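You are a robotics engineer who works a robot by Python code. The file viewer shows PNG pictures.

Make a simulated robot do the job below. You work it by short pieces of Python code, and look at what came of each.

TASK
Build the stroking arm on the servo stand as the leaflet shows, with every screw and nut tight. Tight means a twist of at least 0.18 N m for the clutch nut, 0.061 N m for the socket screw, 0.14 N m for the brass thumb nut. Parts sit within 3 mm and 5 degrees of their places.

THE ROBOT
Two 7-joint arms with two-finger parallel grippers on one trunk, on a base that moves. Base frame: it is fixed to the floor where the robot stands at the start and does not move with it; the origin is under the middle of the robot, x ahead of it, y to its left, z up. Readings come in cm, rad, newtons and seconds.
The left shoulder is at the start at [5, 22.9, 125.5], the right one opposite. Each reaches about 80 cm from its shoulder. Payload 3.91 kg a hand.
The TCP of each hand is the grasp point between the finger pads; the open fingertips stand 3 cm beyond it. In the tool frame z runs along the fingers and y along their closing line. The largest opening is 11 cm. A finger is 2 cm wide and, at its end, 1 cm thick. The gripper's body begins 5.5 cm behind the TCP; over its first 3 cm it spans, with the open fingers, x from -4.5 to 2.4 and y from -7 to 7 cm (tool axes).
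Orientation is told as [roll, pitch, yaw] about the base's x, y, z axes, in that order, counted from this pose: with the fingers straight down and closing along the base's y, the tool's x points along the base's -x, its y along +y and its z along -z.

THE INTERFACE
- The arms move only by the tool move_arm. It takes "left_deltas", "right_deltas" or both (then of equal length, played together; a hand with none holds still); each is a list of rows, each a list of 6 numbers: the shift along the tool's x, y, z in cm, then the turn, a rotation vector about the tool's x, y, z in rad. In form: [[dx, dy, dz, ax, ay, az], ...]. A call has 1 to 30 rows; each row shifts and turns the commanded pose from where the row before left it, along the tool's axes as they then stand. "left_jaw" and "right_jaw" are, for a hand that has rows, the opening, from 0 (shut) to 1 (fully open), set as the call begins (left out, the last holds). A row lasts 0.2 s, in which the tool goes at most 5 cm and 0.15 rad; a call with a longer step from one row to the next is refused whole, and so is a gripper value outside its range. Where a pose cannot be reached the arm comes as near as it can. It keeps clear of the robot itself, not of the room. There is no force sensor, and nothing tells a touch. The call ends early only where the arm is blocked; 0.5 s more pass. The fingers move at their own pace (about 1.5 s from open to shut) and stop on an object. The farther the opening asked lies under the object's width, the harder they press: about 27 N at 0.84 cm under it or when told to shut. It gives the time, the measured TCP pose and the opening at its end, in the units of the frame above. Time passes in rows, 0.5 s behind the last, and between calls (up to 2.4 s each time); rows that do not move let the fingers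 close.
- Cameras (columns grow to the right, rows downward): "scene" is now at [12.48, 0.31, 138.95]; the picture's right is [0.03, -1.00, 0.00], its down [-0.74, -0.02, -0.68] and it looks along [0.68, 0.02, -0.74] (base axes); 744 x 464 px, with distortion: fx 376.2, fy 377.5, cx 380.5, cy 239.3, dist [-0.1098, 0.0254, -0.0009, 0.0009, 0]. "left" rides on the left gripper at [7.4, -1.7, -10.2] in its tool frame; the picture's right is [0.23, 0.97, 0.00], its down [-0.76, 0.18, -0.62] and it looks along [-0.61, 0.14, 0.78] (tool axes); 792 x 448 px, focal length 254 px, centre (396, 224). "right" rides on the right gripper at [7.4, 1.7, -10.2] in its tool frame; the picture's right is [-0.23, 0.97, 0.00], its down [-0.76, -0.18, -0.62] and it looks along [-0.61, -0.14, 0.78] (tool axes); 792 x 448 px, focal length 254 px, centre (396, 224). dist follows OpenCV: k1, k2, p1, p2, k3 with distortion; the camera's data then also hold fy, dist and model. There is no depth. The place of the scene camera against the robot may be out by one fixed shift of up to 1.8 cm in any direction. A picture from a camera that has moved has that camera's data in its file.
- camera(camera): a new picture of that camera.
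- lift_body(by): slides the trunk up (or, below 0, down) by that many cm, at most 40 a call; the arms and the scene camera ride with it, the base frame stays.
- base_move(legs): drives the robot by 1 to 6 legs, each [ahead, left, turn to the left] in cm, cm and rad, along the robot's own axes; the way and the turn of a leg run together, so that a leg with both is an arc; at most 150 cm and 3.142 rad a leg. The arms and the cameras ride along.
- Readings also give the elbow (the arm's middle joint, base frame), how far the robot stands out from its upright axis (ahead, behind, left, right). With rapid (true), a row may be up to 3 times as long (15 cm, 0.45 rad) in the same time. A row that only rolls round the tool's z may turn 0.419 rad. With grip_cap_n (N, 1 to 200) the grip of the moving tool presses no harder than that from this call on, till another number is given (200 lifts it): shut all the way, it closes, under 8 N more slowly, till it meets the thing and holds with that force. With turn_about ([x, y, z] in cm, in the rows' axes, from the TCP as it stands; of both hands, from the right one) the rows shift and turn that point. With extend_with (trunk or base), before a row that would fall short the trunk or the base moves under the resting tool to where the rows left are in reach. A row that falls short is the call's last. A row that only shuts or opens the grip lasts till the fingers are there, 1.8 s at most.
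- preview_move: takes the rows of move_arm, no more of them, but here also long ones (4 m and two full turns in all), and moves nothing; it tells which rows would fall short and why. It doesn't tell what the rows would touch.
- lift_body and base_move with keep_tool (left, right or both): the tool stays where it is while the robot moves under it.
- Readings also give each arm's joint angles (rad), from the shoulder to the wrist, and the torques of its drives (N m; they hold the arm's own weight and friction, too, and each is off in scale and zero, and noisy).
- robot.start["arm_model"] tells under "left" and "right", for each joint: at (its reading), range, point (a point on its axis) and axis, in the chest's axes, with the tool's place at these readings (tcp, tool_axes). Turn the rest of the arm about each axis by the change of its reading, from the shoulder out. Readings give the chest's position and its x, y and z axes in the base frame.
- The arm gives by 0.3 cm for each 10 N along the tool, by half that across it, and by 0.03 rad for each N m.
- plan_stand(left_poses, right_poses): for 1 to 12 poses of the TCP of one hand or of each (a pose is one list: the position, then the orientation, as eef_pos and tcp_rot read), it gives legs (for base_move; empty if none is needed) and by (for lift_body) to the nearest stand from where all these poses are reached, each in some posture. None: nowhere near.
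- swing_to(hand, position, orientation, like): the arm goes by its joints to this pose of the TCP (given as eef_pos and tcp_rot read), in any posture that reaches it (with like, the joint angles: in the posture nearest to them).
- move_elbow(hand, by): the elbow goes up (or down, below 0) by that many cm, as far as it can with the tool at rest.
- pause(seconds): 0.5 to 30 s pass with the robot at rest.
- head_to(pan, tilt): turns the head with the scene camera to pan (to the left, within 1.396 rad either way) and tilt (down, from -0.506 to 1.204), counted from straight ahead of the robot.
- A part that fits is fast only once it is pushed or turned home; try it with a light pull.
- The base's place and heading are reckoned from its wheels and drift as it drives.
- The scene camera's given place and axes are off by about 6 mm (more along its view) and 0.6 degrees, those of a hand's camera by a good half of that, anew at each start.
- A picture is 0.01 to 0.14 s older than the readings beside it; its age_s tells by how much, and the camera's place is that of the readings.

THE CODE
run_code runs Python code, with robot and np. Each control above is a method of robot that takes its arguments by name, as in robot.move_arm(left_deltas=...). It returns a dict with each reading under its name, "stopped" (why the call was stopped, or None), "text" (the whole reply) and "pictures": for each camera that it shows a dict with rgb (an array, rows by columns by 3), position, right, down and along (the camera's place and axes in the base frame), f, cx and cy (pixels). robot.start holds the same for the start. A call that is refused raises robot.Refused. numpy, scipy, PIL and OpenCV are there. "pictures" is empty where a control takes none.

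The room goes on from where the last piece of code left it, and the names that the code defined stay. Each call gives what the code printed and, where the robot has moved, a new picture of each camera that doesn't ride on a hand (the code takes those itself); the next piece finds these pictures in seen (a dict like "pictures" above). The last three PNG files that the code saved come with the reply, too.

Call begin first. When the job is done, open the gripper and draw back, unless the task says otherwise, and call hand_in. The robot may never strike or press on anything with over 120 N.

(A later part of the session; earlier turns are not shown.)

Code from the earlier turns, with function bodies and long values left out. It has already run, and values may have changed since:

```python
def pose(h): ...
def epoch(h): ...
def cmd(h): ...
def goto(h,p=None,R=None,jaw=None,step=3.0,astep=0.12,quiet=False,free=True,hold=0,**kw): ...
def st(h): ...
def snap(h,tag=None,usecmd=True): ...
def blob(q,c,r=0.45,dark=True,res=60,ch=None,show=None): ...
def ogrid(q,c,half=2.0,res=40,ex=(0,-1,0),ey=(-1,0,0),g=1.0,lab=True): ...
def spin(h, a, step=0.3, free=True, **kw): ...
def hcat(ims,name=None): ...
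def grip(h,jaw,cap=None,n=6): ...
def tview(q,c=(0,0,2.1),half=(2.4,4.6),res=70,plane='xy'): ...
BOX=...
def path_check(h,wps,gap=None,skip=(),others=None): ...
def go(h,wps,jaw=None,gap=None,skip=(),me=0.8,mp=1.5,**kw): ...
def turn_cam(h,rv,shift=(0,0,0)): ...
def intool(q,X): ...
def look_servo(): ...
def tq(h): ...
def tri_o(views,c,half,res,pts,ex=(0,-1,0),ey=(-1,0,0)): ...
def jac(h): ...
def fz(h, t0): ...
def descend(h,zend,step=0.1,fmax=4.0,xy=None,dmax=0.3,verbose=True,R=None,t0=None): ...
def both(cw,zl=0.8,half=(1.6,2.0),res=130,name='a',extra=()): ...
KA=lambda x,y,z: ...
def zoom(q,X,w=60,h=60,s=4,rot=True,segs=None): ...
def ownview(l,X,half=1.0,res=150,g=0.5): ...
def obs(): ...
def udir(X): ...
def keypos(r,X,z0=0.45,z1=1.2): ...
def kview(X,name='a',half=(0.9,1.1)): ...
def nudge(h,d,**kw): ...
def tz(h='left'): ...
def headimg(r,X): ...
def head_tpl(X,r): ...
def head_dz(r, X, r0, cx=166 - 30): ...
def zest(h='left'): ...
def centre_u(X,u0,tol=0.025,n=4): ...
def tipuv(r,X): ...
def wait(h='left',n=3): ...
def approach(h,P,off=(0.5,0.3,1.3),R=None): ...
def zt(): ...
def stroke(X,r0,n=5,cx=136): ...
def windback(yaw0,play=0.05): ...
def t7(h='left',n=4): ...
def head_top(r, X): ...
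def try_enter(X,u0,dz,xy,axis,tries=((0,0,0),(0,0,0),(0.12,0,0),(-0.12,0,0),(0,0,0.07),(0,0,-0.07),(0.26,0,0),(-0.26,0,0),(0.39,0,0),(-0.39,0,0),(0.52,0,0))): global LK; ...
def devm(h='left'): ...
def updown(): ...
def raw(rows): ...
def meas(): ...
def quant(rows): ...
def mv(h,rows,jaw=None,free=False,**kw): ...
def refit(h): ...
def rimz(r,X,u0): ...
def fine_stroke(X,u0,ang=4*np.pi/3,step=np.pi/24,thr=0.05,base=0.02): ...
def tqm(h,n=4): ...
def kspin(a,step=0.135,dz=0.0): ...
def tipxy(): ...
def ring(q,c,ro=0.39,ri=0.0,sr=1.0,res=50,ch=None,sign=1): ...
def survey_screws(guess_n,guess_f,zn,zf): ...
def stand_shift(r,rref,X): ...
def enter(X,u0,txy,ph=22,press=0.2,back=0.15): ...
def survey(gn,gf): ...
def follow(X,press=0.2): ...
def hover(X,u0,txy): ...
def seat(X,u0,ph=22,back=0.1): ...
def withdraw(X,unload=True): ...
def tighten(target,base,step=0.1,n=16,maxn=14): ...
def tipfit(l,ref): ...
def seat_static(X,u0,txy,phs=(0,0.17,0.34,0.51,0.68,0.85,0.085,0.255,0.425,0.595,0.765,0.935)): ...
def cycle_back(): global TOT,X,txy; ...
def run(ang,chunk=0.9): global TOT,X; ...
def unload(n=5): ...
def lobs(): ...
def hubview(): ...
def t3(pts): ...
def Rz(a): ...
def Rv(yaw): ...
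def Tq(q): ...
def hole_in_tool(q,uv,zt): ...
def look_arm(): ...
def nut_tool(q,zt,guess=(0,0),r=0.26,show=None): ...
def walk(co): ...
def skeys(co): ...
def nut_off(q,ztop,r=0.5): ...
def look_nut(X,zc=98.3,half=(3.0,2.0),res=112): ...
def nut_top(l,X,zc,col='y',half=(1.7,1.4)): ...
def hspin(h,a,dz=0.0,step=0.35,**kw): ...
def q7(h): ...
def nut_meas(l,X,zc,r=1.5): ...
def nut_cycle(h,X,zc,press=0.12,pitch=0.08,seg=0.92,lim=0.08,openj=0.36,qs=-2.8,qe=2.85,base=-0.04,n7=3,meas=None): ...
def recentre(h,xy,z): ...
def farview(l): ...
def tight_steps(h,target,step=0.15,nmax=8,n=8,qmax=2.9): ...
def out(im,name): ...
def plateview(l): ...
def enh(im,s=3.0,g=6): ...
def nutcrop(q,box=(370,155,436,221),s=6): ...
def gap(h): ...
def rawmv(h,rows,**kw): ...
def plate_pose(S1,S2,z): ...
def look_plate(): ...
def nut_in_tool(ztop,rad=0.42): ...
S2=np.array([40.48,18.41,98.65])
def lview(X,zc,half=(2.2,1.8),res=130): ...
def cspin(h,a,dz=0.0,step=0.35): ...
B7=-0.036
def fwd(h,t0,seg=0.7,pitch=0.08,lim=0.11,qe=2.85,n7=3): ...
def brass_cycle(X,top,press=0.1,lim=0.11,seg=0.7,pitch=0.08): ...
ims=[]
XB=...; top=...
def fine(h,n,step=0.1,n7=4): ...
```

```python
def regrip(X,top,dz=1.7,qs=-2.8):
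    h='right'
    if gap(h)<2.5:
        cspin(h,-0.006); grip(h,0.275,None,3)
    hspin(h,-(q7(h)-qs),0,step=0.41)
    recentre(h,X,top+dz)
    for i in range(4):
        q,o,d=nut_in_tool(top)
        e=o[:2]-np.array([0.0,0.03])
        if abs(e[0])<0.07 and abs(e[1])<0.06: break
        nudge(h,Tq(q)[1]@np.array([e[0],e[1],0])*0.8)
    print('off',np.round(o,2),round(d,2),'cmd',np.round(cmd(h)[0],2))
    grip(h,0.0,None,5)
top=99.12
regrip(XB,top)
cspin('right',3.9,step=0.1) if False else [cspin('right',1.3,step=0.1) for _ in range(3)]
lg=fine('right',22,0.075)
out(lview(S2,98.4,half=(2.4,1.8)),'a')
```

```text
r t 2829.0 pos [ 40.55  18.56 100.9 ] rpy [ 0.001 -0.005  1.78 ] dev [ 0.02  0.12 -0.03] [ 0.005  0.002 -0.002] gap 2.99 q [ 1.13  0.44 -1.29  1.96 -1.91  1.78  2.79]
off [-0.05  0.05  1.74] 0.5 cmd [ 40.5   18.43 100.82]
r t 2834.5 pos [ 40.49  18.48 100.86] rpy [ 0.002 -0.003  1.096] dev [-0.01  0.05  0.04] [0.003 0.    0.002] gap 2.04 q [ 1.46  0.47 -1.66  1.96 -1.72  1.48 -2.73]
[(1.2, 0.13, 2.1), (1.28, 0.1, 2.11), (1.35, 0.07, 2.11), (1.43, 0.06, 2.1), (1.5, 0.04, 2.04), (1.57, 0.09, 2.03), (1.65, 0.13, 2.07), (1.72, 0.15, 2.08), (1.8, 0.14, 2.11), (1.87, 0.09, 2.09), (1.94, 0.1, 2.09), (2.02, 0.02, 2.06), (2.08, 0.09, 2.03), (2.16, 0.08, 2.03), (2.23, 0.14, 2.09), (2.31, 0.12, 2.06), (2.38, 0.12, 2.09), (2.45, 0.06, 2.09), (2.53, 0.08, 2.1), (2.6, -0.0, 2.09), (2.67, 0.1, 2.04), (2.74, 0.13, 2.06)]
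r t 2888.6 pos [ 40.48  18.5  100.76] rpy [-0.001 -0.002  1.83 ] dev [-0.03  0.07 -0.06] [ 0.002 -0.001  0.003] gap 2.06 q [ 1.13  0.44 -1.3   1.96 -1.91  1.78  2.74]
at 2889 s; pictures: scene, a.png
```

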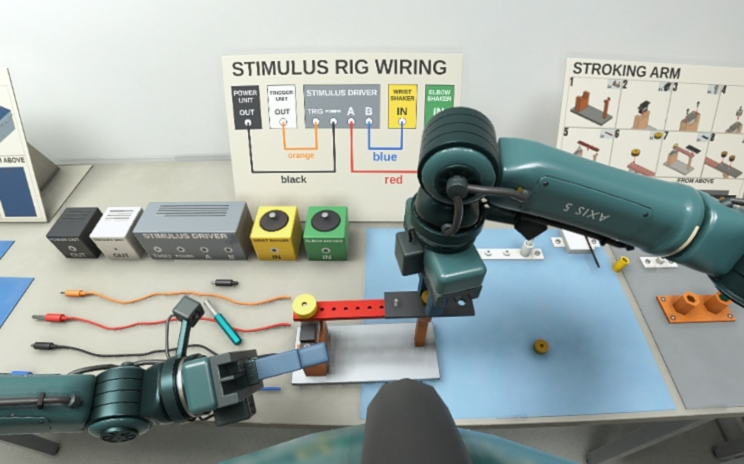

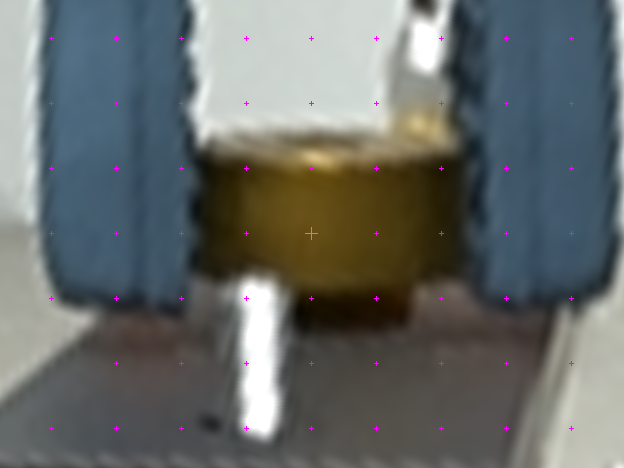

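```python
cspin('right',-0.006); grip('right',0.275,None,3)
b0=t7('right',16); print('free',b0)
recentre('right',XB,101.1)
t0=tqm('right',5)
grip('right',0.0,None,5)
z0=pose('right')[0][2]; npress=0
for i in range(11):
    rawmv('right',[[0,0,0.1,0,0,0]]); tm=tqm('right',2); npress+=1
    z=pose('right')[0][2]; f_=fz('right',t0)
    print(npress,round(z,2),round(f_,1),gap('right'))
    if z<z0-0.28 or f_>22: break
zz=pose('right')[0][2]
nb=int(round(npress-(z0-zz)/0.1))
rawmv('right',[[0,0,-0.1,0,0,0]]*nb); tqm('right',2)
print(round(cmd('right')[0][2],2),pose('right')[0],fz('right',t0))
```

```text
r t 2890.0 pos [ 40.47  18.44 100.92] rpy [-0.001 -0.002  1.83 ] dev [-0.03  0.01  0.1 ] [ 0.002 -0.001 -0.003] gap 3.05 q [ 1.13  0.44 -1.3   1.96 -1.91  1.78  2.74]
free -0.035
r t 2901.6 pos [ 40.58  18.46 101.2 ] rpy [ 0.001 -0.002  1.832] dev [0.07 0.03 0.1 ] [ 0.001  0.001 -0.001] gap 2.05 q [ 1.14  0.44 -1.3   1.96 -1.9   1.78  2.74]
1 101.2 1.9 2.05
2 101.2 4.0 2.05
3 101.2 6.0 2.05
4 101.19 8.2 2.05
5 101.19 10.3 2.05
6 101.18 11.7 2.06
7 100.97 11.9 2.05
8 100.91 9.6 2.06
100.8 [ 40.515  18.618 100.91 ] 2.948121411571667
at 2910 s; pictures: scene
```

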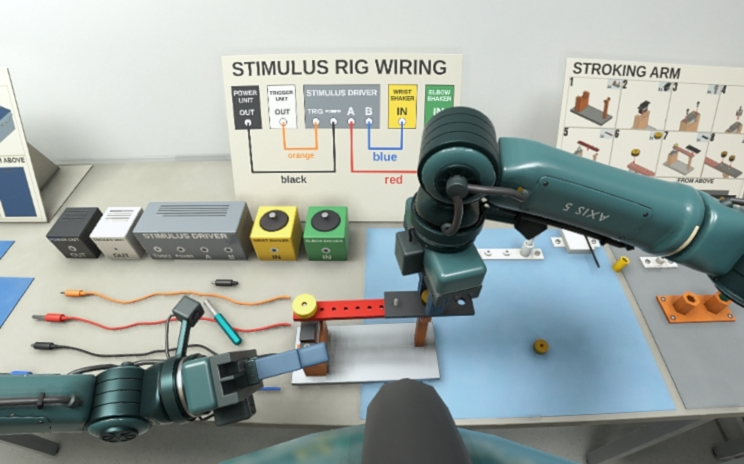

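```python
def axial_test(X,z=101.1,cap=None,nmax=11):
    grip('right',0.275,None,3)
    recentre('right',X,z)
    t0=tqm('right',4)
    grip('right',0.0,cap,9)
    z0=pose('right')[0][2]; npress=0; lg=[]
    for i in range(nmax):
        rawmv('right',[[0,0,0.1,0,0,0]]); tm=tqm('right',2); npress+=1
        z=pose('right')[0][2]; f_=fz('right',t0)
        lg.append((float(round(z,2)),round(f_,1),gap('right')))
        if z<z0-0.25 or f_>22: break
    print(lg)
    zz=pose('right')[0][2]
    nb=int(round(npress-(z0-zz)/0.1))
    rawmv('right',[[0,0,-0.1,0,0,0]]*nb)
axial_test(XB,101.1,60)
```

```text
r t 2911.4 pos [ 40.45  18.39 100.7 ] rpy [-0.001 -0.003  1.834] dev [-0.06 -0.04 -0.1 ] [ 0.003 -0.     0.001] gap 3.04 q [ 1.13  0.44 -1.3   1.96 -1.92  1.78  2.74]
r t 2915.8 pos [ 40.53  18.36 101.11] rpy [-0.001 -0.003  1.834] dev [ 0.02 -0.07  0.01] [ 0.003 -0.     0.   ] gap 2.05 q [ 1.14  0.44 -1.3   1.96 -1.91  1.78  2.74]
[(101.11, 2.3, 2.05), (101.11, 5.1, 2.05), (101.11, 6.3, 2.05), (101.1, 8.9, 2.05), (101.1, 10.1, 2.05), (101.08, 10.9, 2.05), (101.08, 11.1, 2.05), (100.97, 11.1, 2.07), (100.9, 12.1, 2.04), (100.63, 12.4, 2.05)]
at 2926 s; pictures: scene
```

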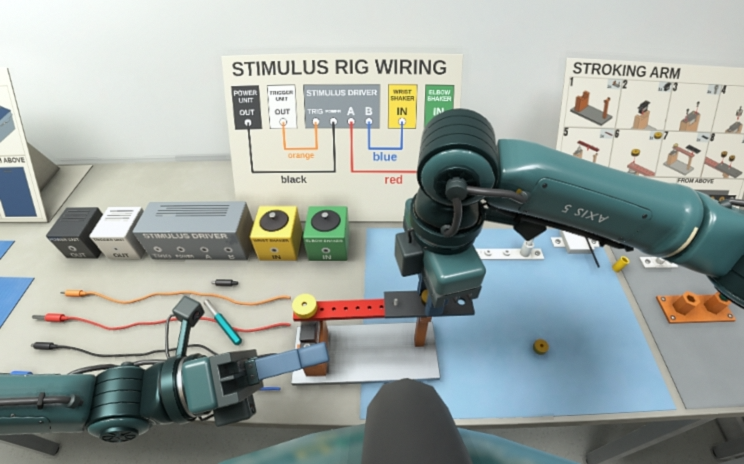

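```python
grip('right',0.275,200,4)
def yaw(h):
    R=pose(h)[1]; return np.arctan2(-R[1,0],-R[0,0])
regrip(XB,top,dz=1.68)
cspin('right',5.3,step=0.41); mv('right',[[0,0,0,0,0,0]]*2); st('right')
regrip(XB,top,dz=1.68)
cspin('right',4.0,step=0.41); mv('right',[[0,0,0,0,0,0]]*2); st('right')
lg=[]
for i in range(40):
    cspin('right',0.02); tt_=t7('right',5)-B7; lg.append((round(yaw('right'),3),round(tt_,3),gap('right')))
print([tuple(float(x) for x in a) for a in lg])
out(lview(S2,98.4,half=(2.4,1.8)),'a')
```

```text
r t 2927.5 pos [ 40.59  18.4  100.63] rpy [-0.004 -0.002  1.836] dev [ 0.08 -0.03  0.03] [ 0.003 -0.003  0.002] gap 3.04 q [ 1.13  0.44 -1.3   1.96 -1.92  1.78  2.74]
off [0.03 0.03 1.61] 0.51 cmd [ 40.5   18.46 100.81]
r t 2933.9 pos [ 40.4   18.53 100.73] rpy [-0.002 -0.004  1.088] dev [-0.1   0.07 -0.08] [ 0.003 -0.003 -0.001] gap 2.1 q [ 1.47  0.46 -1.67  1.96 -1.71  1.47 -2.72]
r t 2937.4 pos [ 40.39  18.5  100.77] rpy [0.001 0.001 2.073] dev [-0.11  0.05 -0.04] [-0.001  0.001  0.   ] gap 2.11 q [ 1.18  0.44 -1.34  1.96 -1.88  1.75  2.52]
r t 2938.8 pos [ 40.38  18.5  100.78] rpy [0.001 0.002 2.075] dev [-0.12  0.05 -0.03] [-0.002  0.    -0.004] gap 3.0 q [ 1.18  0.44 -1.34  1.96 -1.89  1.75  2.52]
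off [-0.02  0.09  1.61] 0.49 cmd [ 40.49  18.44 100.8 ]
r t 2943.8 pos [ 40.39  18.53 100.73] rpy [ 0.    -0.001  1.114] dev [-0.1   0.1  -0.07] [ 0.001 -0.     0.003] gap 2.09 q [ 1.47  0.46 -1.67  1.96 -1.71  1.47 -2.74]
r t 2946.7 pos [ 40.42  18.54 100.74] rpy [-0.002  0.003 -2.889] dev [-0.07  0.1  -0.06] [ 0.003 -0.002 -0.   ] gap 2.06 q [ 1.27  0.46 -1.45  1.96 -1.83  1.65  1.22]
[(-2.905, 0.07, 2.06), (-2.93, 0.108, 2.06), (-2.948, 0.116, 2.06), (-2.97, 0.112, 2.06), (-2.985, 0.124, 2.06), (-3.008, 0.128, 2.05), (-3.025, 0.142, 2.05), (-3.051, 0.148, 2.05), (-3.067, 0.152, 2.05), (-3.089, 0.146, 2.05), (-3.108, 0.154, 2.06), (-3.127, 0.124, 2.06), (3.133, 0.116, 2.06), (3.118, 0.138, 2.06), (3.092, 0.132, 2.09), (3.074, 0.126, 2.09), (3.055, 0.144, 2.09), (3.032, 0.118, 2.1), (3.016, 0.138, 2.1), (2.992, 0.12, 2.1), (2.976, 0.114, 2.1), (2.951, 0.118, 2.1), (2.937, 0.104, 2.1), (2.91, 0.116, 2.1), (2.895, 0.106, 2.1), (2.872, 0.104, 2.1), (2.857, 0.086, 2.1), (2.829, 0.07, 2.1), (2.814, 0.08, 2.09), (2.791, 0.07, 2.09), (2.776, 0.032, 2.05), (2.747, 0.028, 2.04), (2.73, 0.03, 2.04), (2.713, 0.026, 2.04), (2.693, 0.076, 2.04), (2.677, 0.078, 2.04), (2.656, 0.096, 2.04), (2.633, 0.108, 2.04), (2.613, 0.11, 2.04), (2.591, 0.132, 2.04)]
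at 3047 s; pictures: scene, a.png
```

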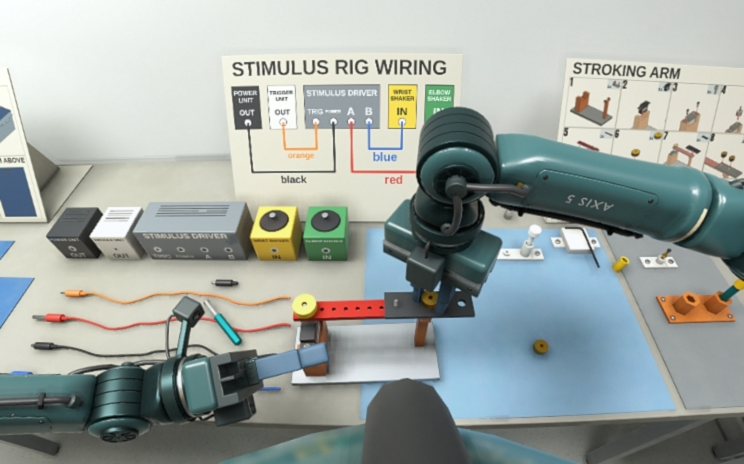

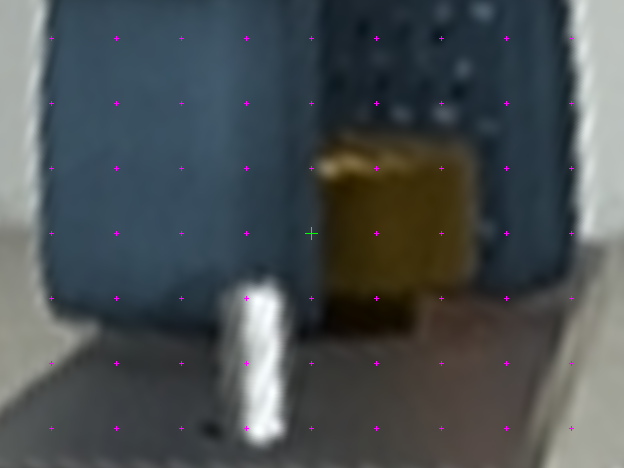

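```python
def slow(h,n,rate=0.003,rows=30,n7=3):
    lg=[]
    for i in range(n):
        if q7(h)+rate*rows>2.92: break
        mv(h,[[0,0,0,0,0,rate]]*rows,free=False); tt_=t7(h,n7)-B7
        lg.append((float(round(yaw(h),3)),round(tt_,3),gap(h)))
    print(lg); st(h); return lg
lg=slow('right',9)
```

```text
[(2.502, 0.139, 2.09), (2.417, 0.143, 2.09), (2.328, 0.133, 2.1), (2.238, 0.139, 2.05), (2.151, 0.139, 2.06), (2.058, 0.139, 2.06), (1.967, 0.103, 2.05), (1.877, 0.056, 2.05), (1.793, 0.106, 2.04)]
r t 3111.6 pos [ 40.48  18.47 100.84] rpy [0.003 0.005 1.793] dev [-0.01  0.03  0.04] [-0.005  0.002  0.008] gap 2.04 q [ 1.14  0.44 -1.31  1.96 -1.91  1.78  2.79]
at 3112 s; pictures: scene
```

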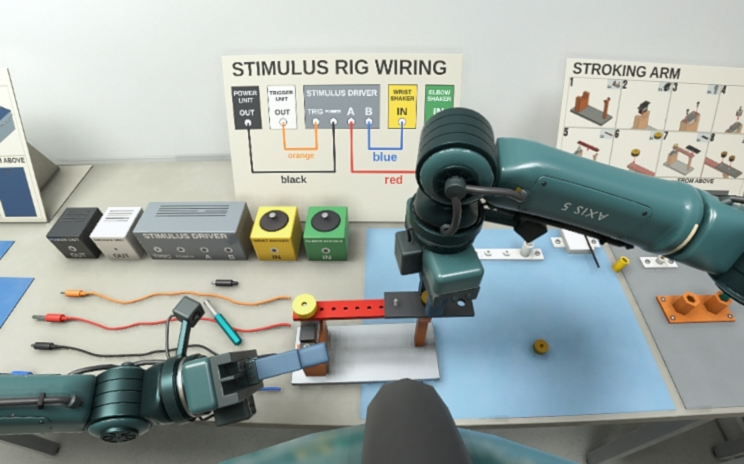

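```python
import time
regrip(XB,top,dz=1.68,qs=-1.0)
tw=time.time()
cspin('right',0.02)
lg=slow('right',22,rate=0.0016,n7=2)
print(time.time()-tw)
out(lview(S2,98.4,half=(2.4,1.8)),'a')
```

```text
r t 3112.9 pos [ 40.48  18.46 100.84] rpy [0.003 0.005 1.793] dev [-0.01  0.02  0.04] [-0.005  0.002  0.002] gap 3.05 q [ 1.14  0.44 -1.31  1.96 -1.91  1.78  2.79]
off [-0.    0.08  1.7 ] 0.52 cmd [ 40.51  18.43 100.8 ]
r t 3117.2 pos [ 40.57  18.47 100.82] rpy [-0.001 -0.004 -0.707] dev [0.07 0.03 0.02] [-0.003 -0.003 -0.001] gap 2.07 q [ 1.4   0.47 -1.59  1.96 -1.75  1.54 -0.94]
[(-0.771, 0.031, 2.06), (-0.812, 0.126, 2.02), (-0.863, 0.186, 2.02), (-0.908, 0.191, 2.02), (-0.953, 0.141, 2.02), (-1.0, 0.136, 2.02), (-1.05, 0.221, 2.08), (-1.092, 0.146, 2.08), (-1.142, 0.156, 2.08), (-1.191, 0.211, 2.08), (-1.237, 0.216, 2.08), (-1.285, 0.251, 2.08), (-1.334, 0.221, 2.08), (-1.38, 0.226, 2.08), (-1.425, 0.231, 2.08), (-1.472, 0.226, 2.09), (-1.518, 0.176, 2.09), (-1.567, 0.226, 2.09), (-1.611, 0.171, 2.09), (-1.661, 0.216, 2.09), (-1.707, 0.181, 2.1), (-1.753, 0.206, 2.1)]
r t 3263.8 pos [ 40.52  18.52 100.83] rpy [-0.002 -0.004 -1.753] dev [0.02 0.09 0.03] [-0.003  0.003  0.029] gap 2.1 q [ 1.35  0.47 -1.54  1.96 -1.77  1.59  0.1 ]
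174.34202075004578
at 3264 s; pictures: scene, a.png
```

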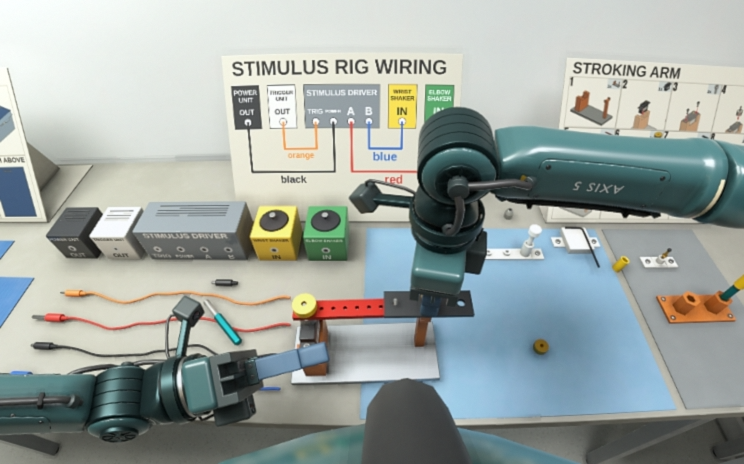

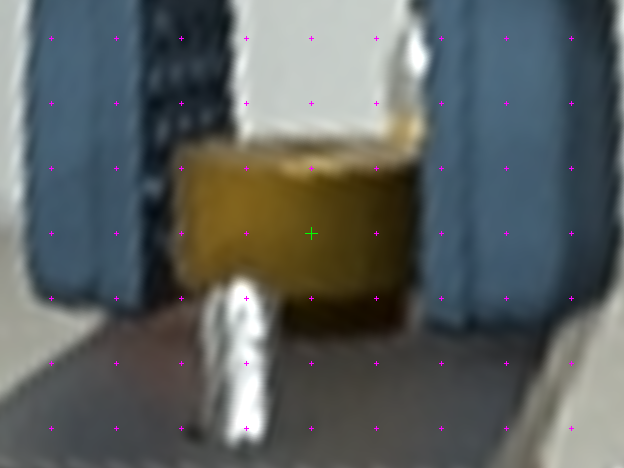

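```python
cspin('right',-0.006); grip('right',0.275,None,3)
mv('right',[[0,0,-1.0,0,0,0]]*4+[[0,0,0,0,0,0]]*2,free=False)
epoch('right')
for d in ([0.5,0.4,0.5],[0.5,-0.4,0.5],[0,1,0.3],[0,-1,0.3]):
    nudge('right',d)
st('right')
BOX['blk']=([38.4,12.5,96.8],[42.6,24.1,99.2])
BN=np.array([40.0,0.94,86.76])
go('right',[(np.array([41,3,106.]),Rv(-1.5)),(np.array([40,0.9,104.]),Rv(-3.1)),(np.array([40,0.9,93.]),Rv(-3.1))],jaw=0.36)
q=snap('right')
print(blob(q,BN,r=0.42))
out(q['rgb'],'a')
```

```text
r t 3265.1 pos [ 40.62  18.44 100.83] rpy [-0.002 -0.004 -1.753] dev [0.11 0.01 0.03] [-0.003  0.003  0.023] gap 2.99 q [ 1.35  0.47 -1.54  1.96 -1.77  1.59  0.1 ]
r t 3268.9 pos [ 41.43  18.44 106.38] rpy [-0.001 -0.005 -1.753] dev [-0.11 -0.02 -0.03] [-0.001 -0.001  0.   ] gap 2.99 q [ 1.45  0.46 -1.45  1.94 -1.65  1.68  0.09]
env 3.9 blk | other arm 14.7 | ik 0.00 q [ 1.14  1.01 -1.55  2.07 -1.94  1.38  1.05] | every row is in reach
r t 3275.0 pos [39.98  0.94 93.  ] rpy [-0.003 -0.005 -3.1  ] dev [-0.    0.03  0.  ] [ 0.002  0.004 -0.   ] gap 3.96 q [ 1.09  1.   -1.49  2.06 -1.95  1.4   1.04]
(array([39.978,  1.152, 86.76 ]), np.float64(0.4770655810487803))
at 3275 s; pictures: scene, a.png
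```

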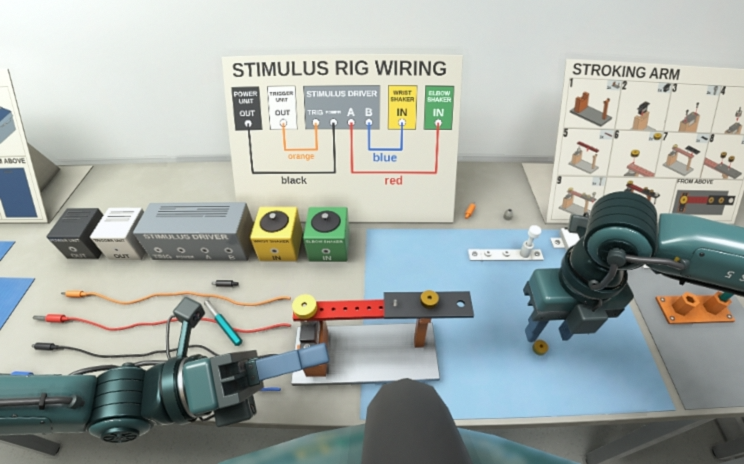

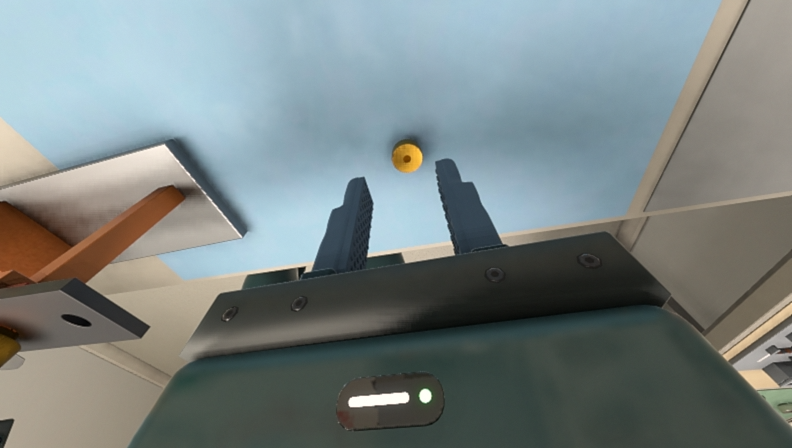

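```python
BN=np.array([39.98,1.15,86.76])
go('right',[(np.array([BN[0],BN[1],90.]),Rv(-3.1))],mp=1.0)
approach('right',np.array([BN[0],BN[1],88.6]),off=(0.3,-0.3,1.3))
for i in range(4):
    q,o,d=nut_in_tool(86.76); print(o,d,pose('right')[0])
    e=o[:2]-np.array([-0.02,0.03])
    if abs(e[0])<0.045 and abs(e[1])<0.1: break
    nudge('right',Tq(q)[1]@np.array([e[0],e[1],0])*0.85)
grip('right',0.0,None,7)
zg=pose('right')[0][2]
q,o,d=nut_in_tool(86.76); print(o,d,pose('right')[0])
ZT=zg-86.76
out(tview(q,(0,0,ZT),(2,2),120),'a')
```

```text
env 1.7 bench | other arm 23.2 | ik 0.00 q [ 1.04  0.97 -1.53  2.01 -2.02  1.34  1.04] | every row is in reach
r t 3275.7 pos [40.04  1.1  90.05] rpy [-0.003 -0.003 -3.1  ] dev [ 0.05 -0.04  0.04] [ 0.003  0.003 -0.   ] gap 3.96 q [ 1.04  0.97 -1.52  2.   -2.01  1.35  1.03]
[ 0.109 -0.07   1.89 ] 0.6286770039892293 [40.055  1.148 88.65 ]
[ 0.11  -0.037  1.87 ] 0.5879795099837478 [40.116  1.2   88.63 ]
[ 0.101 -0.035  1.77 ] 0.6658340152949211 [40.147  1.144 88.53 ]
[ 0.181 -0.008  1.88 ] 0.5728986475988748 [40.338  1.21  88.64 ]
r t 3282.1 pos [40.58  1.33 88.64] rpy [ 0.     0.005 -3.099] dev [ 0.12 -0.08  0.04] [-0.    -0.006  0.001] gap 2.06 q [ 1.02  0.95 -1.52  1.97 -2.04  1.32  1.03]
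[ 0.229 -0.027  1.881] 0.4824105042030931 [40.581  1.326 88.64 ]
at 3282 s; pictures: scene, a.png
```

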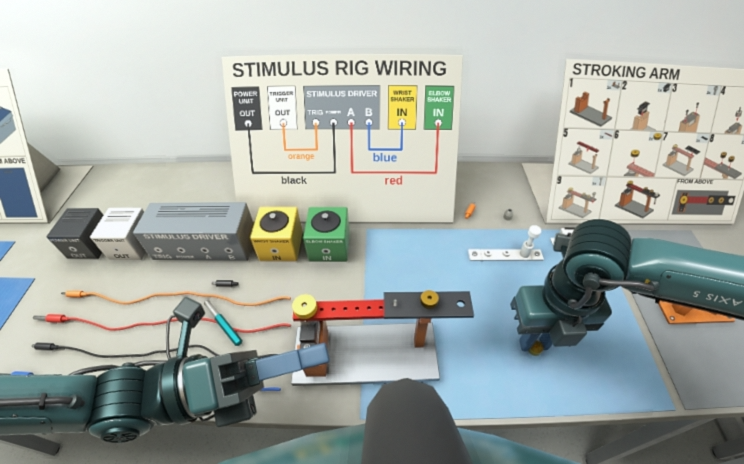

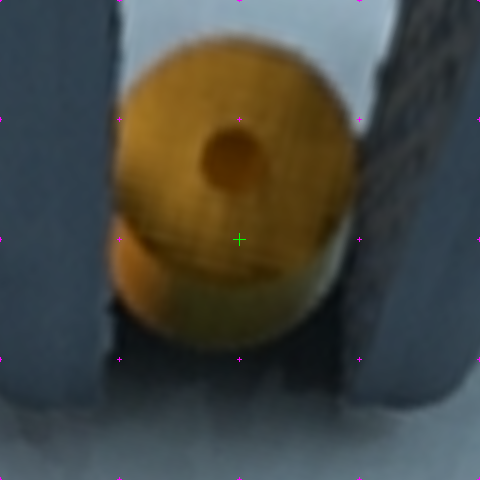

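```python
grip('right',0.33,None,4)
Rr=cmd('right')[1]
nudge('right',Rr@np.array([-0.67,0.0,0]))
q=snap('right'); st('right')
out(tview(q,(0,0,pose('right')[0][2]-86.76),(2,2),120),'a')
```

```text
r t 3283.5 pos [40.44  1.39 88.67] rpy [-0.002  0.005 -3.099] dev [-0.02 -0.01  0.07] [ 0.002 -0.005  0.001] gap 3.61 q [ 1.01  0.95 -1.53  1.97 -2.04  1.32  1.03]
r t 3284.1 pos [39.78  1.22 88.71] rpy [-0.003  0.007 -3.103] dev [-0.01 -0.15  0.11] [ 0.003 -0.007 -0.003] gap 3.61 q [ 1.01  0.96 -1.53  1.99 -2.05  1.32  1.04]
at 3284 s; pictures: scene, a.png
```

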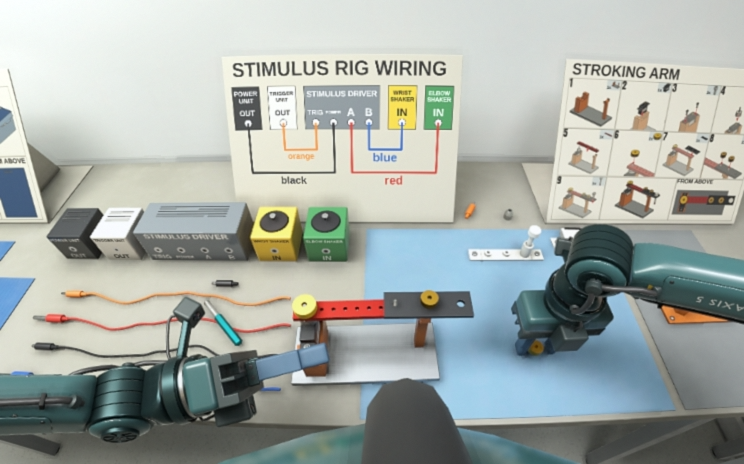

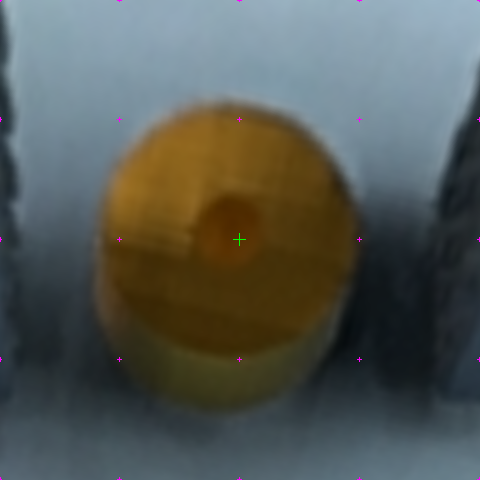

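```python
from scipy import ndimage as ndi
def nut_in_tool(ztop,rad=1.08,res=100):
    q=snap('right'); zt_=pose('right')[0][2]-ztop
    im=np.array(tview(q,(0,0,zt_),(1.8,1.8),res)).astype(float)
    m=((im[...,0]-im[...,2])>0.25*im[...,0]+4)&(im[...,1]>0.45*im[...,0])|(im.min(2)>235)
    m=ndi.binary_opening(ndi.binary_closing(m,iterations=3),iterations=3); m=ndi.binary_fill_holes(m)
    lab,n=ndi.label(m); H,W=m.shape; k=lab[H//2,W//2] or np.argmax(np.bincount(lab.ravel())[1:])+1
    m=lab==k
    e=m&~ndi.binary_erosion(m); ys,xs=np.nonzero(e)
    sel=ys<ys.min()+rad*res*0.8
    P=np.c_[xs[sel],ys[sel]].astype(float)
    from scipy.optimize import least_squares as LS
    s_=LS(lambda c:np.hypot(P[:,0]-c[0],P[:,1]-c[1])-rad*res,[xs.mean(),ys.min()+rad*res],loss='soft_l1')
    c=s_.x
    return q,np.array([(c[1]-(H-1)/2)/res,-(c[0]-(W-1)/2)/res,zt_]),float(np.abs(s_.fun).mean()/res)
q,o,d=nut_in_tool(86.76); print(o,d)
nudge('right',Rr@np.array([-0.06,0.0,0]))
q,o,d=nut_in_tool(86.76); print(o,d)
grip('right',0.0,None,7)
zg=pose('right')[0][2]
q,o,d=nut_in_tool(86.76); print(o,d,pose('right')[0])
ZT=zg-86.76
out(tview(q,(0,0,ZT),(2,2),120),'a')
```

```text
[-0.02   0.111  1.95 ] 0.011504113142385426
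[0.001 0.112 1.94 ] 0.010430774546632984
r t 3286.4 pos [39.78  1.22 88.7 ] rpy [-0.002  0.005 -3.101] dev [ 0.05 -0.15  0.1 ] [ 0.002 -0.005 -0.001] gap 2.07 q [ 1.01  0.96 -1.53  1.99 -2.05  1.32  1.04]
[-0.015  0.053  1.94 ] 0.01265821580909103 [39.777  1.219 88.7  ]
at 3286 s; pictures: scene, a.png
```

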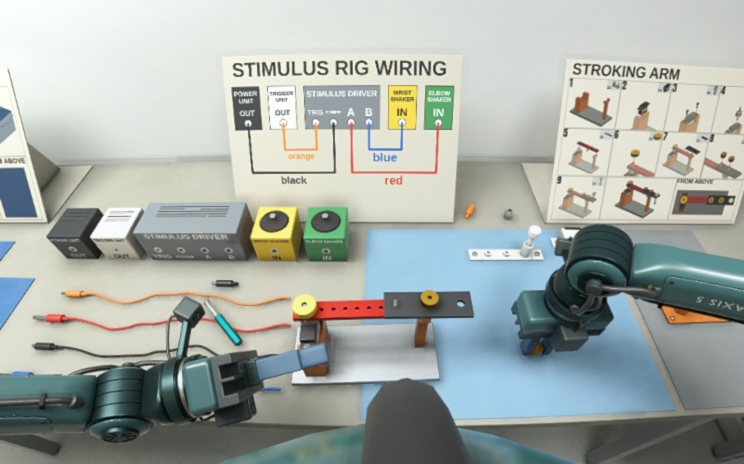

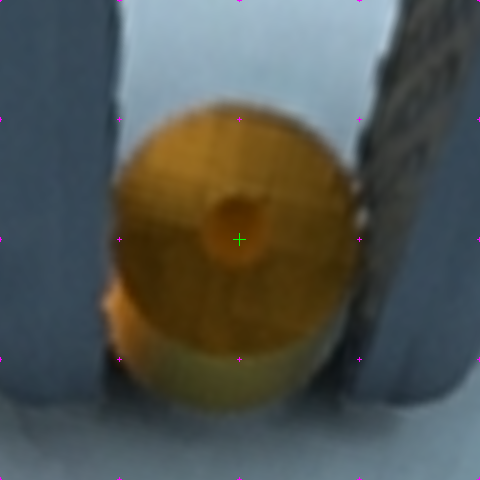

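```python
goto('right',np.array([39.8,1.2,105.5]),step=2.0)
go('right',[(np.array([40.5,12,106.]),Rv(-2.2)),(np.array([40.7,21,106.]),Rv(-1.5))])
S1=np.array([40.24,22.66,98.65])
PH=np.array([S1[0],S1[1],104.7])
approach('right',PH)
qa=snap('right'); pa=pose('right')[0]
print(path_check('right',[(PH,Rv(0.0)),(np.array([S1[0],S1[1],100.8]),Rv(1.2)),(np.array([S1[0],S1[1],100.8]),Rv(-1.0)),(np.array([S1[0],S1[1],100.8]),Rv(-3.0)),(np.array([S1[0],S1[1],100.8]),Rv(-4.5))],skip=('blk','arm')))
spin('right',-1.55,step=0.35)
qb=snap('right'); pb=pose('right')[0]
print(pa,pb,cmd('right')[0])
ims=[]
for q in (qa,qb):
    for z in (97.5,98.65):
        ims.append(np.array(ogrid(q,np.array([S1[0],S1[1],z]),1.3,150,g=0.25)))
hcat(ims,'a')
```

```text
r t 3288.6 pos [ 39.77   1.17 105.51] rpy [ 0.     0.005 -3.101] dev [-0.02 -0.03  0.01] [-0.    -0.005 -0.001] gap 2.07 q [ 1.28  1.04 -1.3   2.19 -1.68  1.67  1.08]
env 3.7 blk | other arm 10.4 | ik 0.00 q [ 1.39  0.38 -1.42  1.92 -1.7   1.7  -0.12] | every row is in reach
r t 3292.4 pos [ 40.74  20.95 106.02] rpy [-0.002 -0.005 -1.5  ] dev [ 0.03 -0.04  0.02] [-0.005  0.001 -0.   ] gap 2.07 q [ 1.38  0.37 -1.41  1.92 -1.7   1.72 -0.12]
env 1.2 post | other arm 6.9 | ik 0.00 q [ 0.97  0.25 -1.15  1.88 -2.08  1.95  2.77] | every row is in reach
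(np.float64(1.2401369735228989), np.float64(6.914584562137116), True)
[ 40.197  22.617 104.6  ] [ 40.206  22.619 104.61 ] [ 40.239  22.658 104.687]
at 3297 s; pictures: scene, a.png
```

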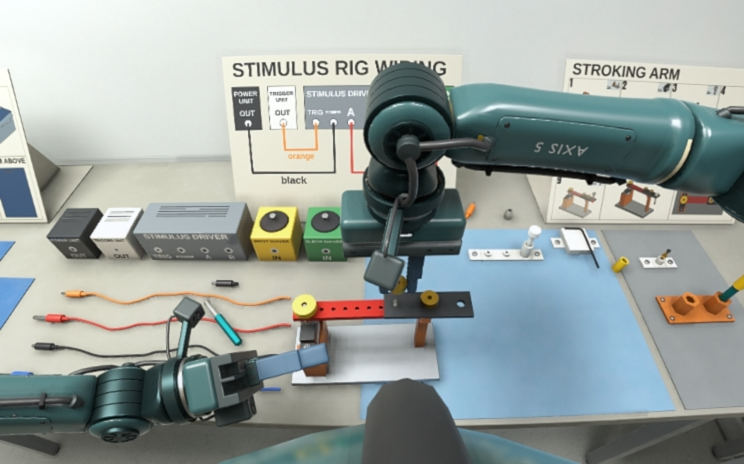

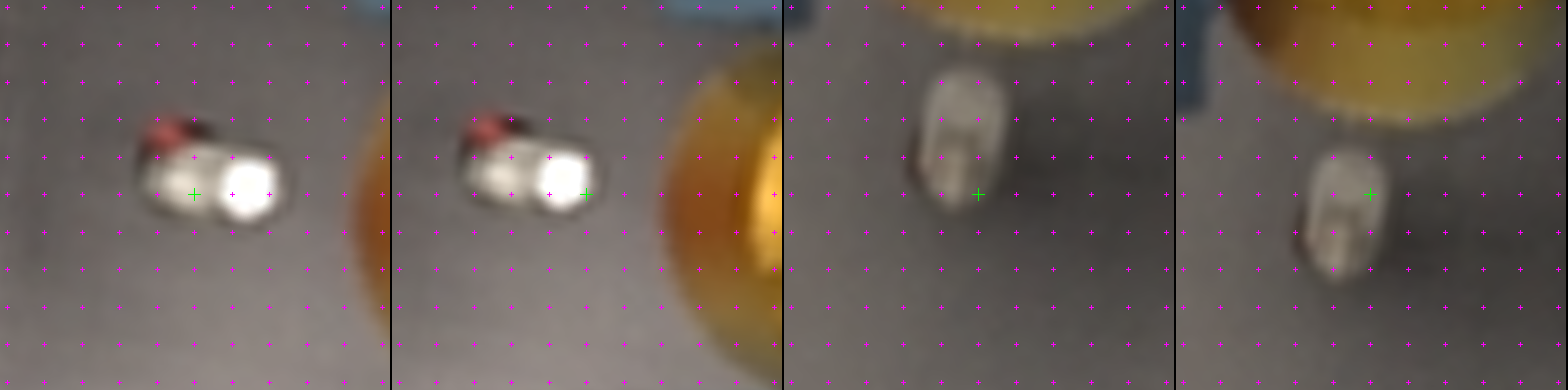

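```python
S1=np.array([40.34,22.80,98.65])
spin('right',-(q7('right')+2.82),step=0.35)
Rr=cmd('right')[1]
PN=np.array([S1[0],S1[1],102.35])-Rr@np.array([-0.06,0,0])
approach('right',PN)
st('right')
out(lview(S1,98.8),'a')
```

```text
r t 3300.7 pos [ 40.29  22.68 102.43] rpy [0.001 0.003 1.232] dev [-0.03 -0.06  0.08] [-0.002  0.001 -0.003] gap 2.07 q [ 1.43  0.33 -1.57  1.88 -1.71  1.57 -2.82]
at 3301 s; pictures: scene, a.png
```

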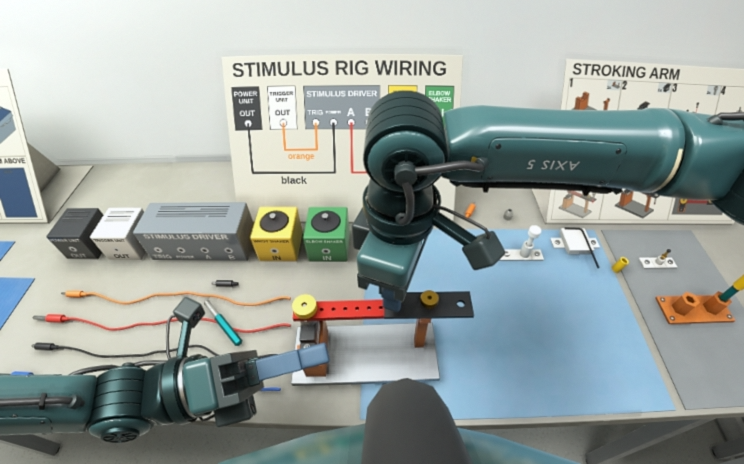

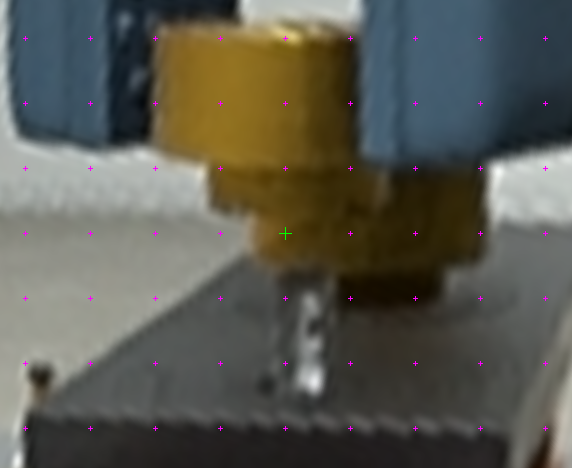

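```python
descend('right',101.15,step=0.08,fmax=2.8)
st('right')
out(lview(S1,98.6),'a')
```

```text
descend [(102.27, 102.33, -0.0), (102.19, 102.21, 0.2), (102.11, 102.21, 0.1), (102.03, 102.03, 0.2), (101.95, 101.91, 0.1), (101.87, 101.81, -1.4), (101.79, 101.84, -0.3), (101.71, 101.77, 0.1), (101.63, 101.61, 0.2), (101.55, 101.6, -0.1), (101.47, 101.56, -0.4), (101.39, 101.49, -0.5), (101.31, 101.49, -1.3), (101.23, 101.49, 2.0), (101.15, 101.49, 4.7)]
r t 3307.0 pos [ 40.16  22.85 101.49] rpy [-0.001  0.003  1.232] dev [-0.15  0.11  0.34] [-0.002 -0.001 -0.003] gap 2.07 q [ 1.41  0.33 -1.59  1.88 -1.74  1.55 -2.82]
at 3307 s; pictures: scene, a.png
```

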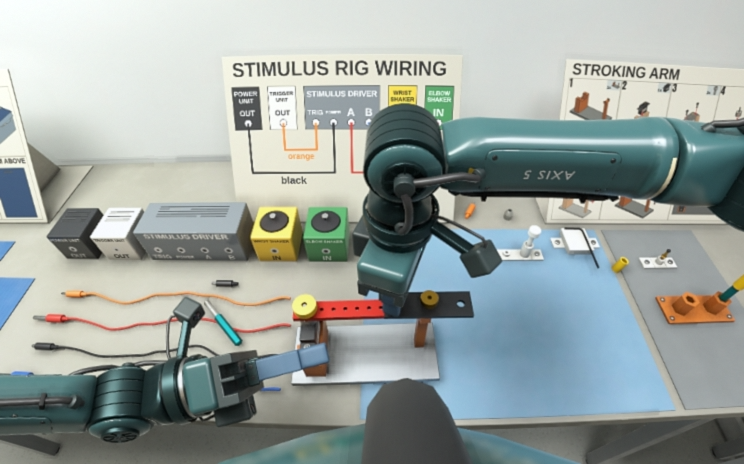

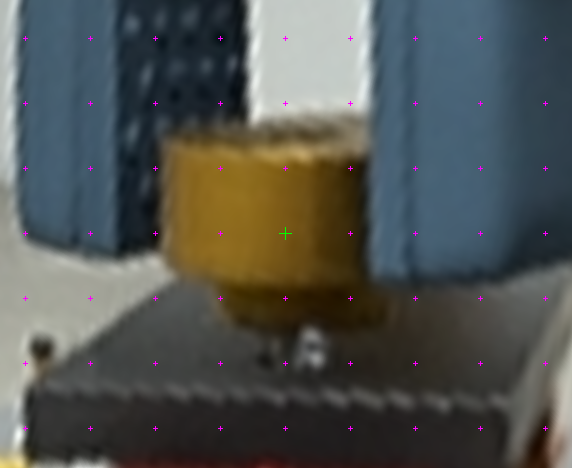

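```python
mv('right',[[0,0,-0.06,0,0,0]],free=False)
t0=tqm('right',3)
hit=fwd('right',t0)
ims=[lview(S1,98.6,half=(1.9,1.8))]
mv('right',[[0,0,-0.15,0,0,0]],free=False); grip('right',0.275,None,3)
top=99.47
q,o,d=nut_in_tool(top,1.05); print(o,d)
ims.append(lview(S1,98.6,half=(1.9,1.8)))
ims.append(np.array(tview(q,(0,0,o[2]),(1.8,1.8),130)))
hcat(ims,'a')
```

```text
[(-2.13, 101.48, -0.9, 0.02, 2.07), (-1.44, 101.47, -2.6, 0.03, 2.07), (-0.75, 101.46, -2.3, 0.03, 2.07), (-0.06, 101.45, -1.4, 0.06, 2.07), (0.64, 101.34, -0.8, 0.02, 2.07), (1.33, 101.33, -0.0, 0.01, 2.07), (2.04, 101.32, -0.2, 0.01, 2.07), (2.72, 101.3, -0.3, 0.05, 2.07)] [40.38 22.72]
r t 3324.1 pos [ 40.38  22.72 101.31] rpy [0.001 0.005 1.917] dev [ 0.07 -0.02  0.03] [-0.004 -0.001 -0.001] gap 3.06 q [ 1.17  0.3  -1.33  1.87 -1.91  1.79  2.72]
[-0.925 -0.347  1.84 ] 0.3230994605205606
at 3324 s; pictures: scene, a.png
```

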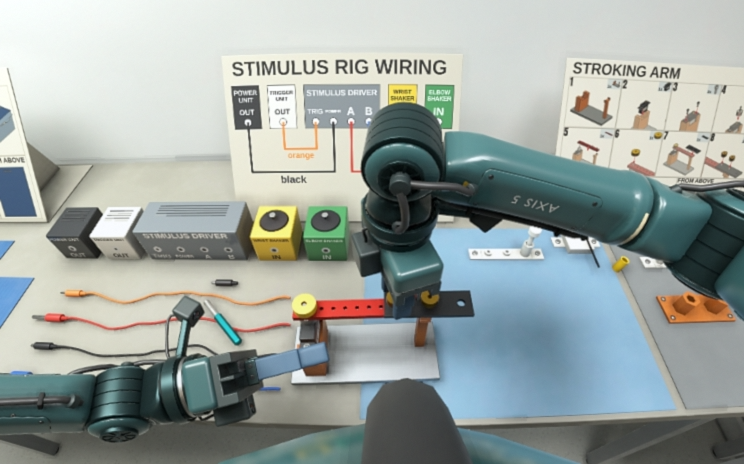

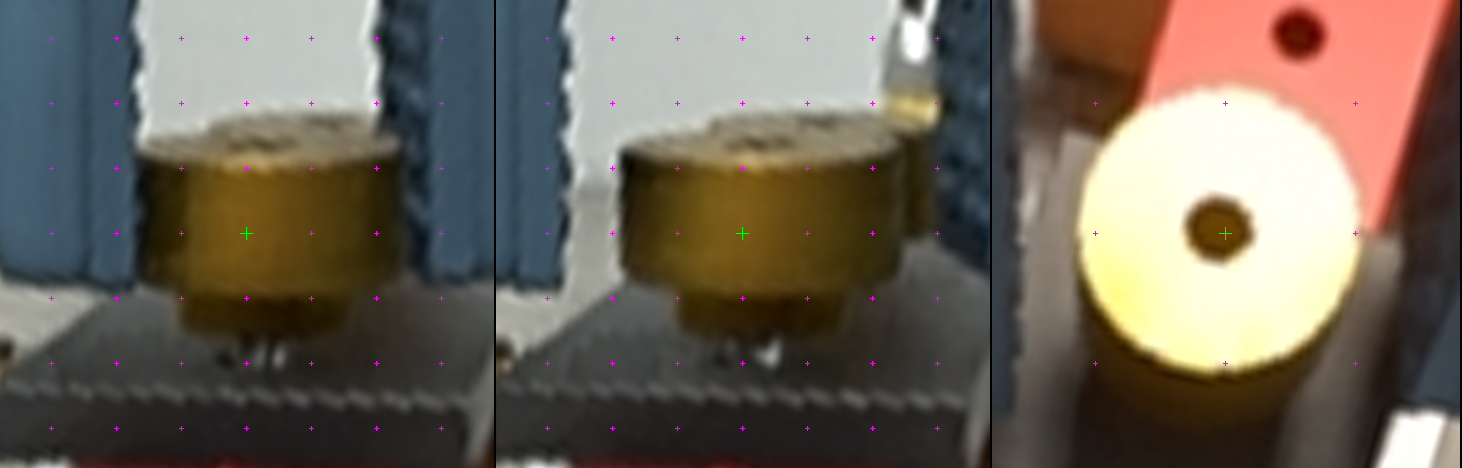

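```python
def nut_in_tool(ztop,rad=0.42):
    q=snap('right'); p,R=Tq(q); zt_=pose('right')[0][2]-ztop
    b=blob(q,p+R@np.array([0,0,zt_]),r=rad); o=intool(q,b[0])
    if not(0.44<b[1]<0.56) or np.abs(o[:2]).max()>0.25:
        print('finder unsure',o,b[1]); o=np.array([0,0.03,zt_])
    return q,o,b[1]
XB1=np.array([40.33,22.76]); top=99.44; ims=[]
for i in range(4):
    hit,Xn=brass_cycle(XB1,top,press=0.08,lim=0.105); XB1=0.5*(XB1+Xn); top-=0.075
    ims.append(lview(S1,98.6,half=(1.5,1.8)))
    if hit: break
print(top,XB1)
hcat(ims,'a')
```

```text
off [-0.04  0.05  1.84] 0.49 cmd [ 40.21  22.78 101.23]
r t 3331.1 pos [ 40.3   22.8  101.27] rpy [-0.001  0.001  1.156] dev [0.08 0.02 0.04] [-0.001 -0.001  0.001] gap 2.09 q [ 1.48  0.32 -1.66  1.88 -1.69  1.49 -2.74]
[(-2.03, 101.26, 2.3, 0.02, 2.09), (-1.34, 101.25, 1.6, 0.05, 2.09), (-0.65, 101.24, 2.3, 0.04, 2.09), (0.05, 101.23, 2.7, 0.03, 2.09), (0.75, 101.22, 4.4, 0.04, 2.09), (1.43, 101.21, 2.5, 0.05, 2.09), (2.12, 101.2, 3.4, -0.0, 2.09), (2.79, 101.19, 3.4, 0.05, 2.09)] [40.22 22.8 ]
r t 3347.2 pos [ 40.28  23.03 101.06] rpy [-0.004  0.005  1.841] dev [ 0.07  0.25 -0.11] [-0.004 -0.005  0.003] gap 2.97 q [ 1.15  0.3  -1.32  1.87 -1.93  1.79  2.79]
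off [0.04 0.02 1.7 ] 0.5 cmd [ 40.27  22.77 101.14]
r t 3353.1 pos [ 40.33  22.78 101.14] rpy [ 0.    -0.004  1.149] dev [ 0.06  0.01 -0.  ] [ 0.004 -0.001  0.001] gap 2.05 q [ 1.48  0.32 -1.67  1.88 -1.7   1.47 -2.73]
[(-2.03, 101.12, 1.9, 0.01, 2.05), (-1.34, 101.11, 0.3, 0.03, 2.04), (-0.64, 101.1, -0.4, -0.02, 2.04), (0.05, 101.1, -0.4, -0.01, 2.04), (0.74, 101.06, 2.2, 0.02, 2.04), (1.43, 101.05, -0.3, -0.03, 2.04), (2.12, 101.05, 1.1, -0.05, 2.03), (2.79, 101.04, 3.5, -0.04, 2.03)] [40.23 22.76]
r t 3370.8 pos [ 40.24  22.78 101.1 ] rpy [-0.004  0.003  1.83 ] dev [-0.03  0.01  0.02] [-0.002 -0.004 -0.001] gap 3.03 q [ 1.15  0.3  -1.32  1.88 -1.93  1.79  2.8 ]
off [-0.01  0.04  1.79] 0.5 cmd [ 40.26  22.77 101.07]
r t 3376.7 pos [ 40.23  22.72 101.06] rpy [-0.002 -0.003  1.154] dev [-0.04 -0.04 -0.01] [ 0.002 -0.003  0.005] gap 2.1 q [ 1.48  0.33 -1.67  1.88 -1.7   1.47 -2.73]
[(-2.03, 101.05, 2.6, -0.03, 2.1), (-1.33, 101.04, 2.7, 0.03, 2.1), (-0.64, 101.03, 1.8, 0.04, 2.09), (0.05, 101.02, 3.1, 0.03, 2.09), (0.75, 100.96, 3.2, 0.03, 2.09), (1.44, 100.95, -0.1, -0.03, 2.09), (2.12, 100.94, 2.2, -0.0, 2.04), (2.79, 100.93, 3.1, 0.01, 2.04)] [40.19 22.78]
r t 3394.0 pos [ 40.19  22.79 100.98] rpy [-0.005  0.     1.836] dev [-0.08  0.02 -0.03] [ 0.001 -0.005  0.004] gap 3.06 q [ 1.15  0.3  -1.33  1.88 -1.93  1.79  2.79]
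off [-0.05  0.02  1.85] 0.5 cmd [ 40.14  22.76 100.99]
r t 3400.8 pos [ 40.27  22.78 101.06] rpy [-0.002 -0.     1.143] dev [0.13 0.02 0.07] [-0.001 -0.002 -0.001] gap 2.09 q [ 1.48  0.32 -1.67  1.88 -1.69  1.47 -2.72]
[(-2.03, 101.05, 2.4, 0.03, 2.09), (-1.33, 101.04, 2.6, 0.02, 2.09), (-0.63, 101.03, 4.1, -0.01, 2.09), (0.06, 101.02, 4.4, 0.07, 2.09), (0.75, 100.93, 3.4, 0.07, 2.05), (1.43, 100.92, 0.1, 0.13, 2.04)] [40.12 22.76]
99.13999999999999 [40.201 22.766]
at 3412 s; pictures: scene, a.png
```

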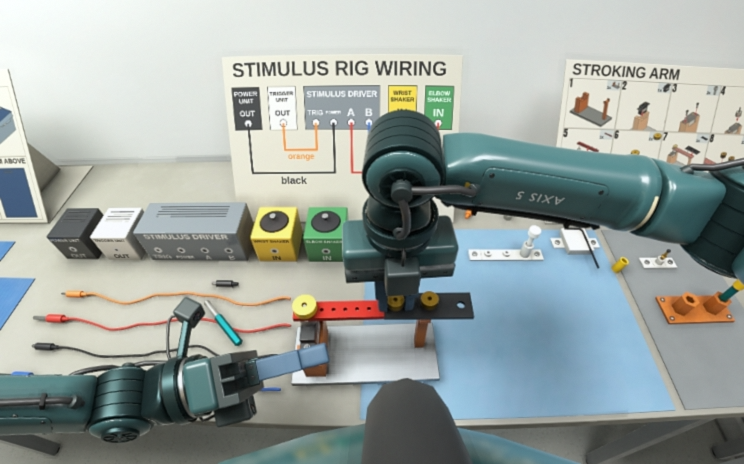

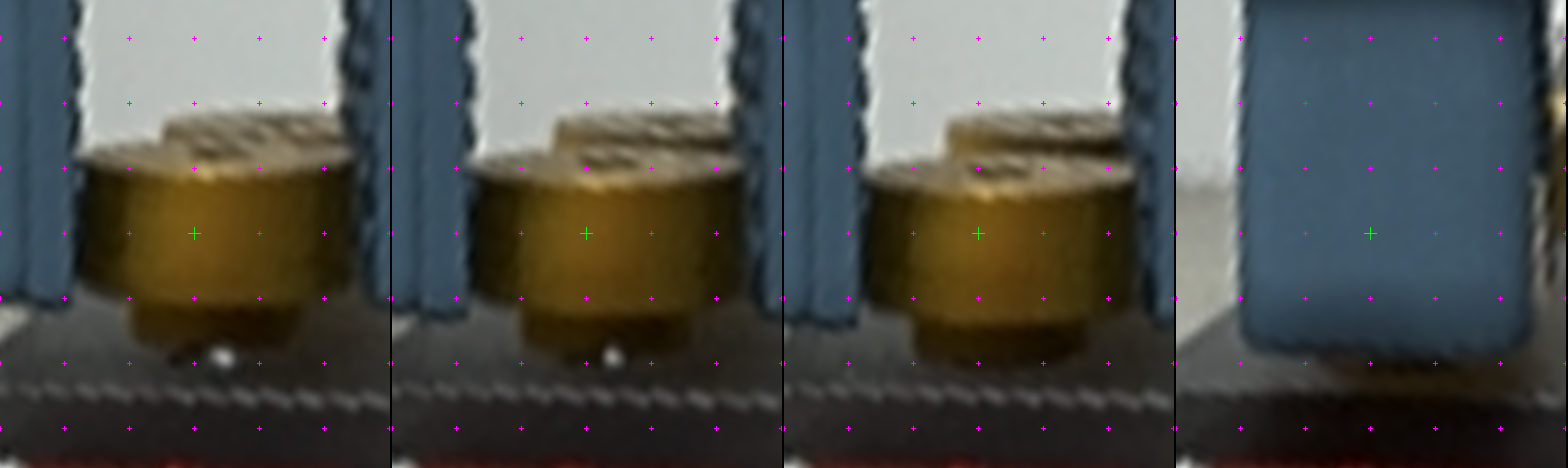

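```python
cspin('right',-0.006); mv('right',[[0,0,-0.08,0,0,0]],free=False); grip('right',0.275,None,3)
hspin('right',-(q7('right')+1.2),0,step=0.41)
cspin('right',0.02)
lg=slow('right',5,rate=0.0016,n7=5)
```

```text
r t 3413.6 pos [ 40.12  22.76 100.92] rpy [ 0.002 -0.003 -3.042] dev [-0.02 -0.01 -0.01] [-0.002  0.003  0.008] gap 3.05 q [ 1.25  0.32 -1.44  1.88 -1.85  1.69  1.42]
[(-0.489, 0.012, 3.05), (-0.532, 0.022, 3.05), (-0.585, -0.014, 3.05), (-0.63, 0.01, 3.05), (-0.675, 0.008, 3.05)]
r t 3456.7 pos [ 40.31  22.74 100.92] rpy [-0.004  0.002 -0.675] dev [ 0.17 -0.03 -0.01] [-0.002  0.004  0.011] gap 3.05 q [ 1.4   0.33 -1.59  1.87 -1.74  1.55 -0.92]
at 3457 s; pictures: scene
```

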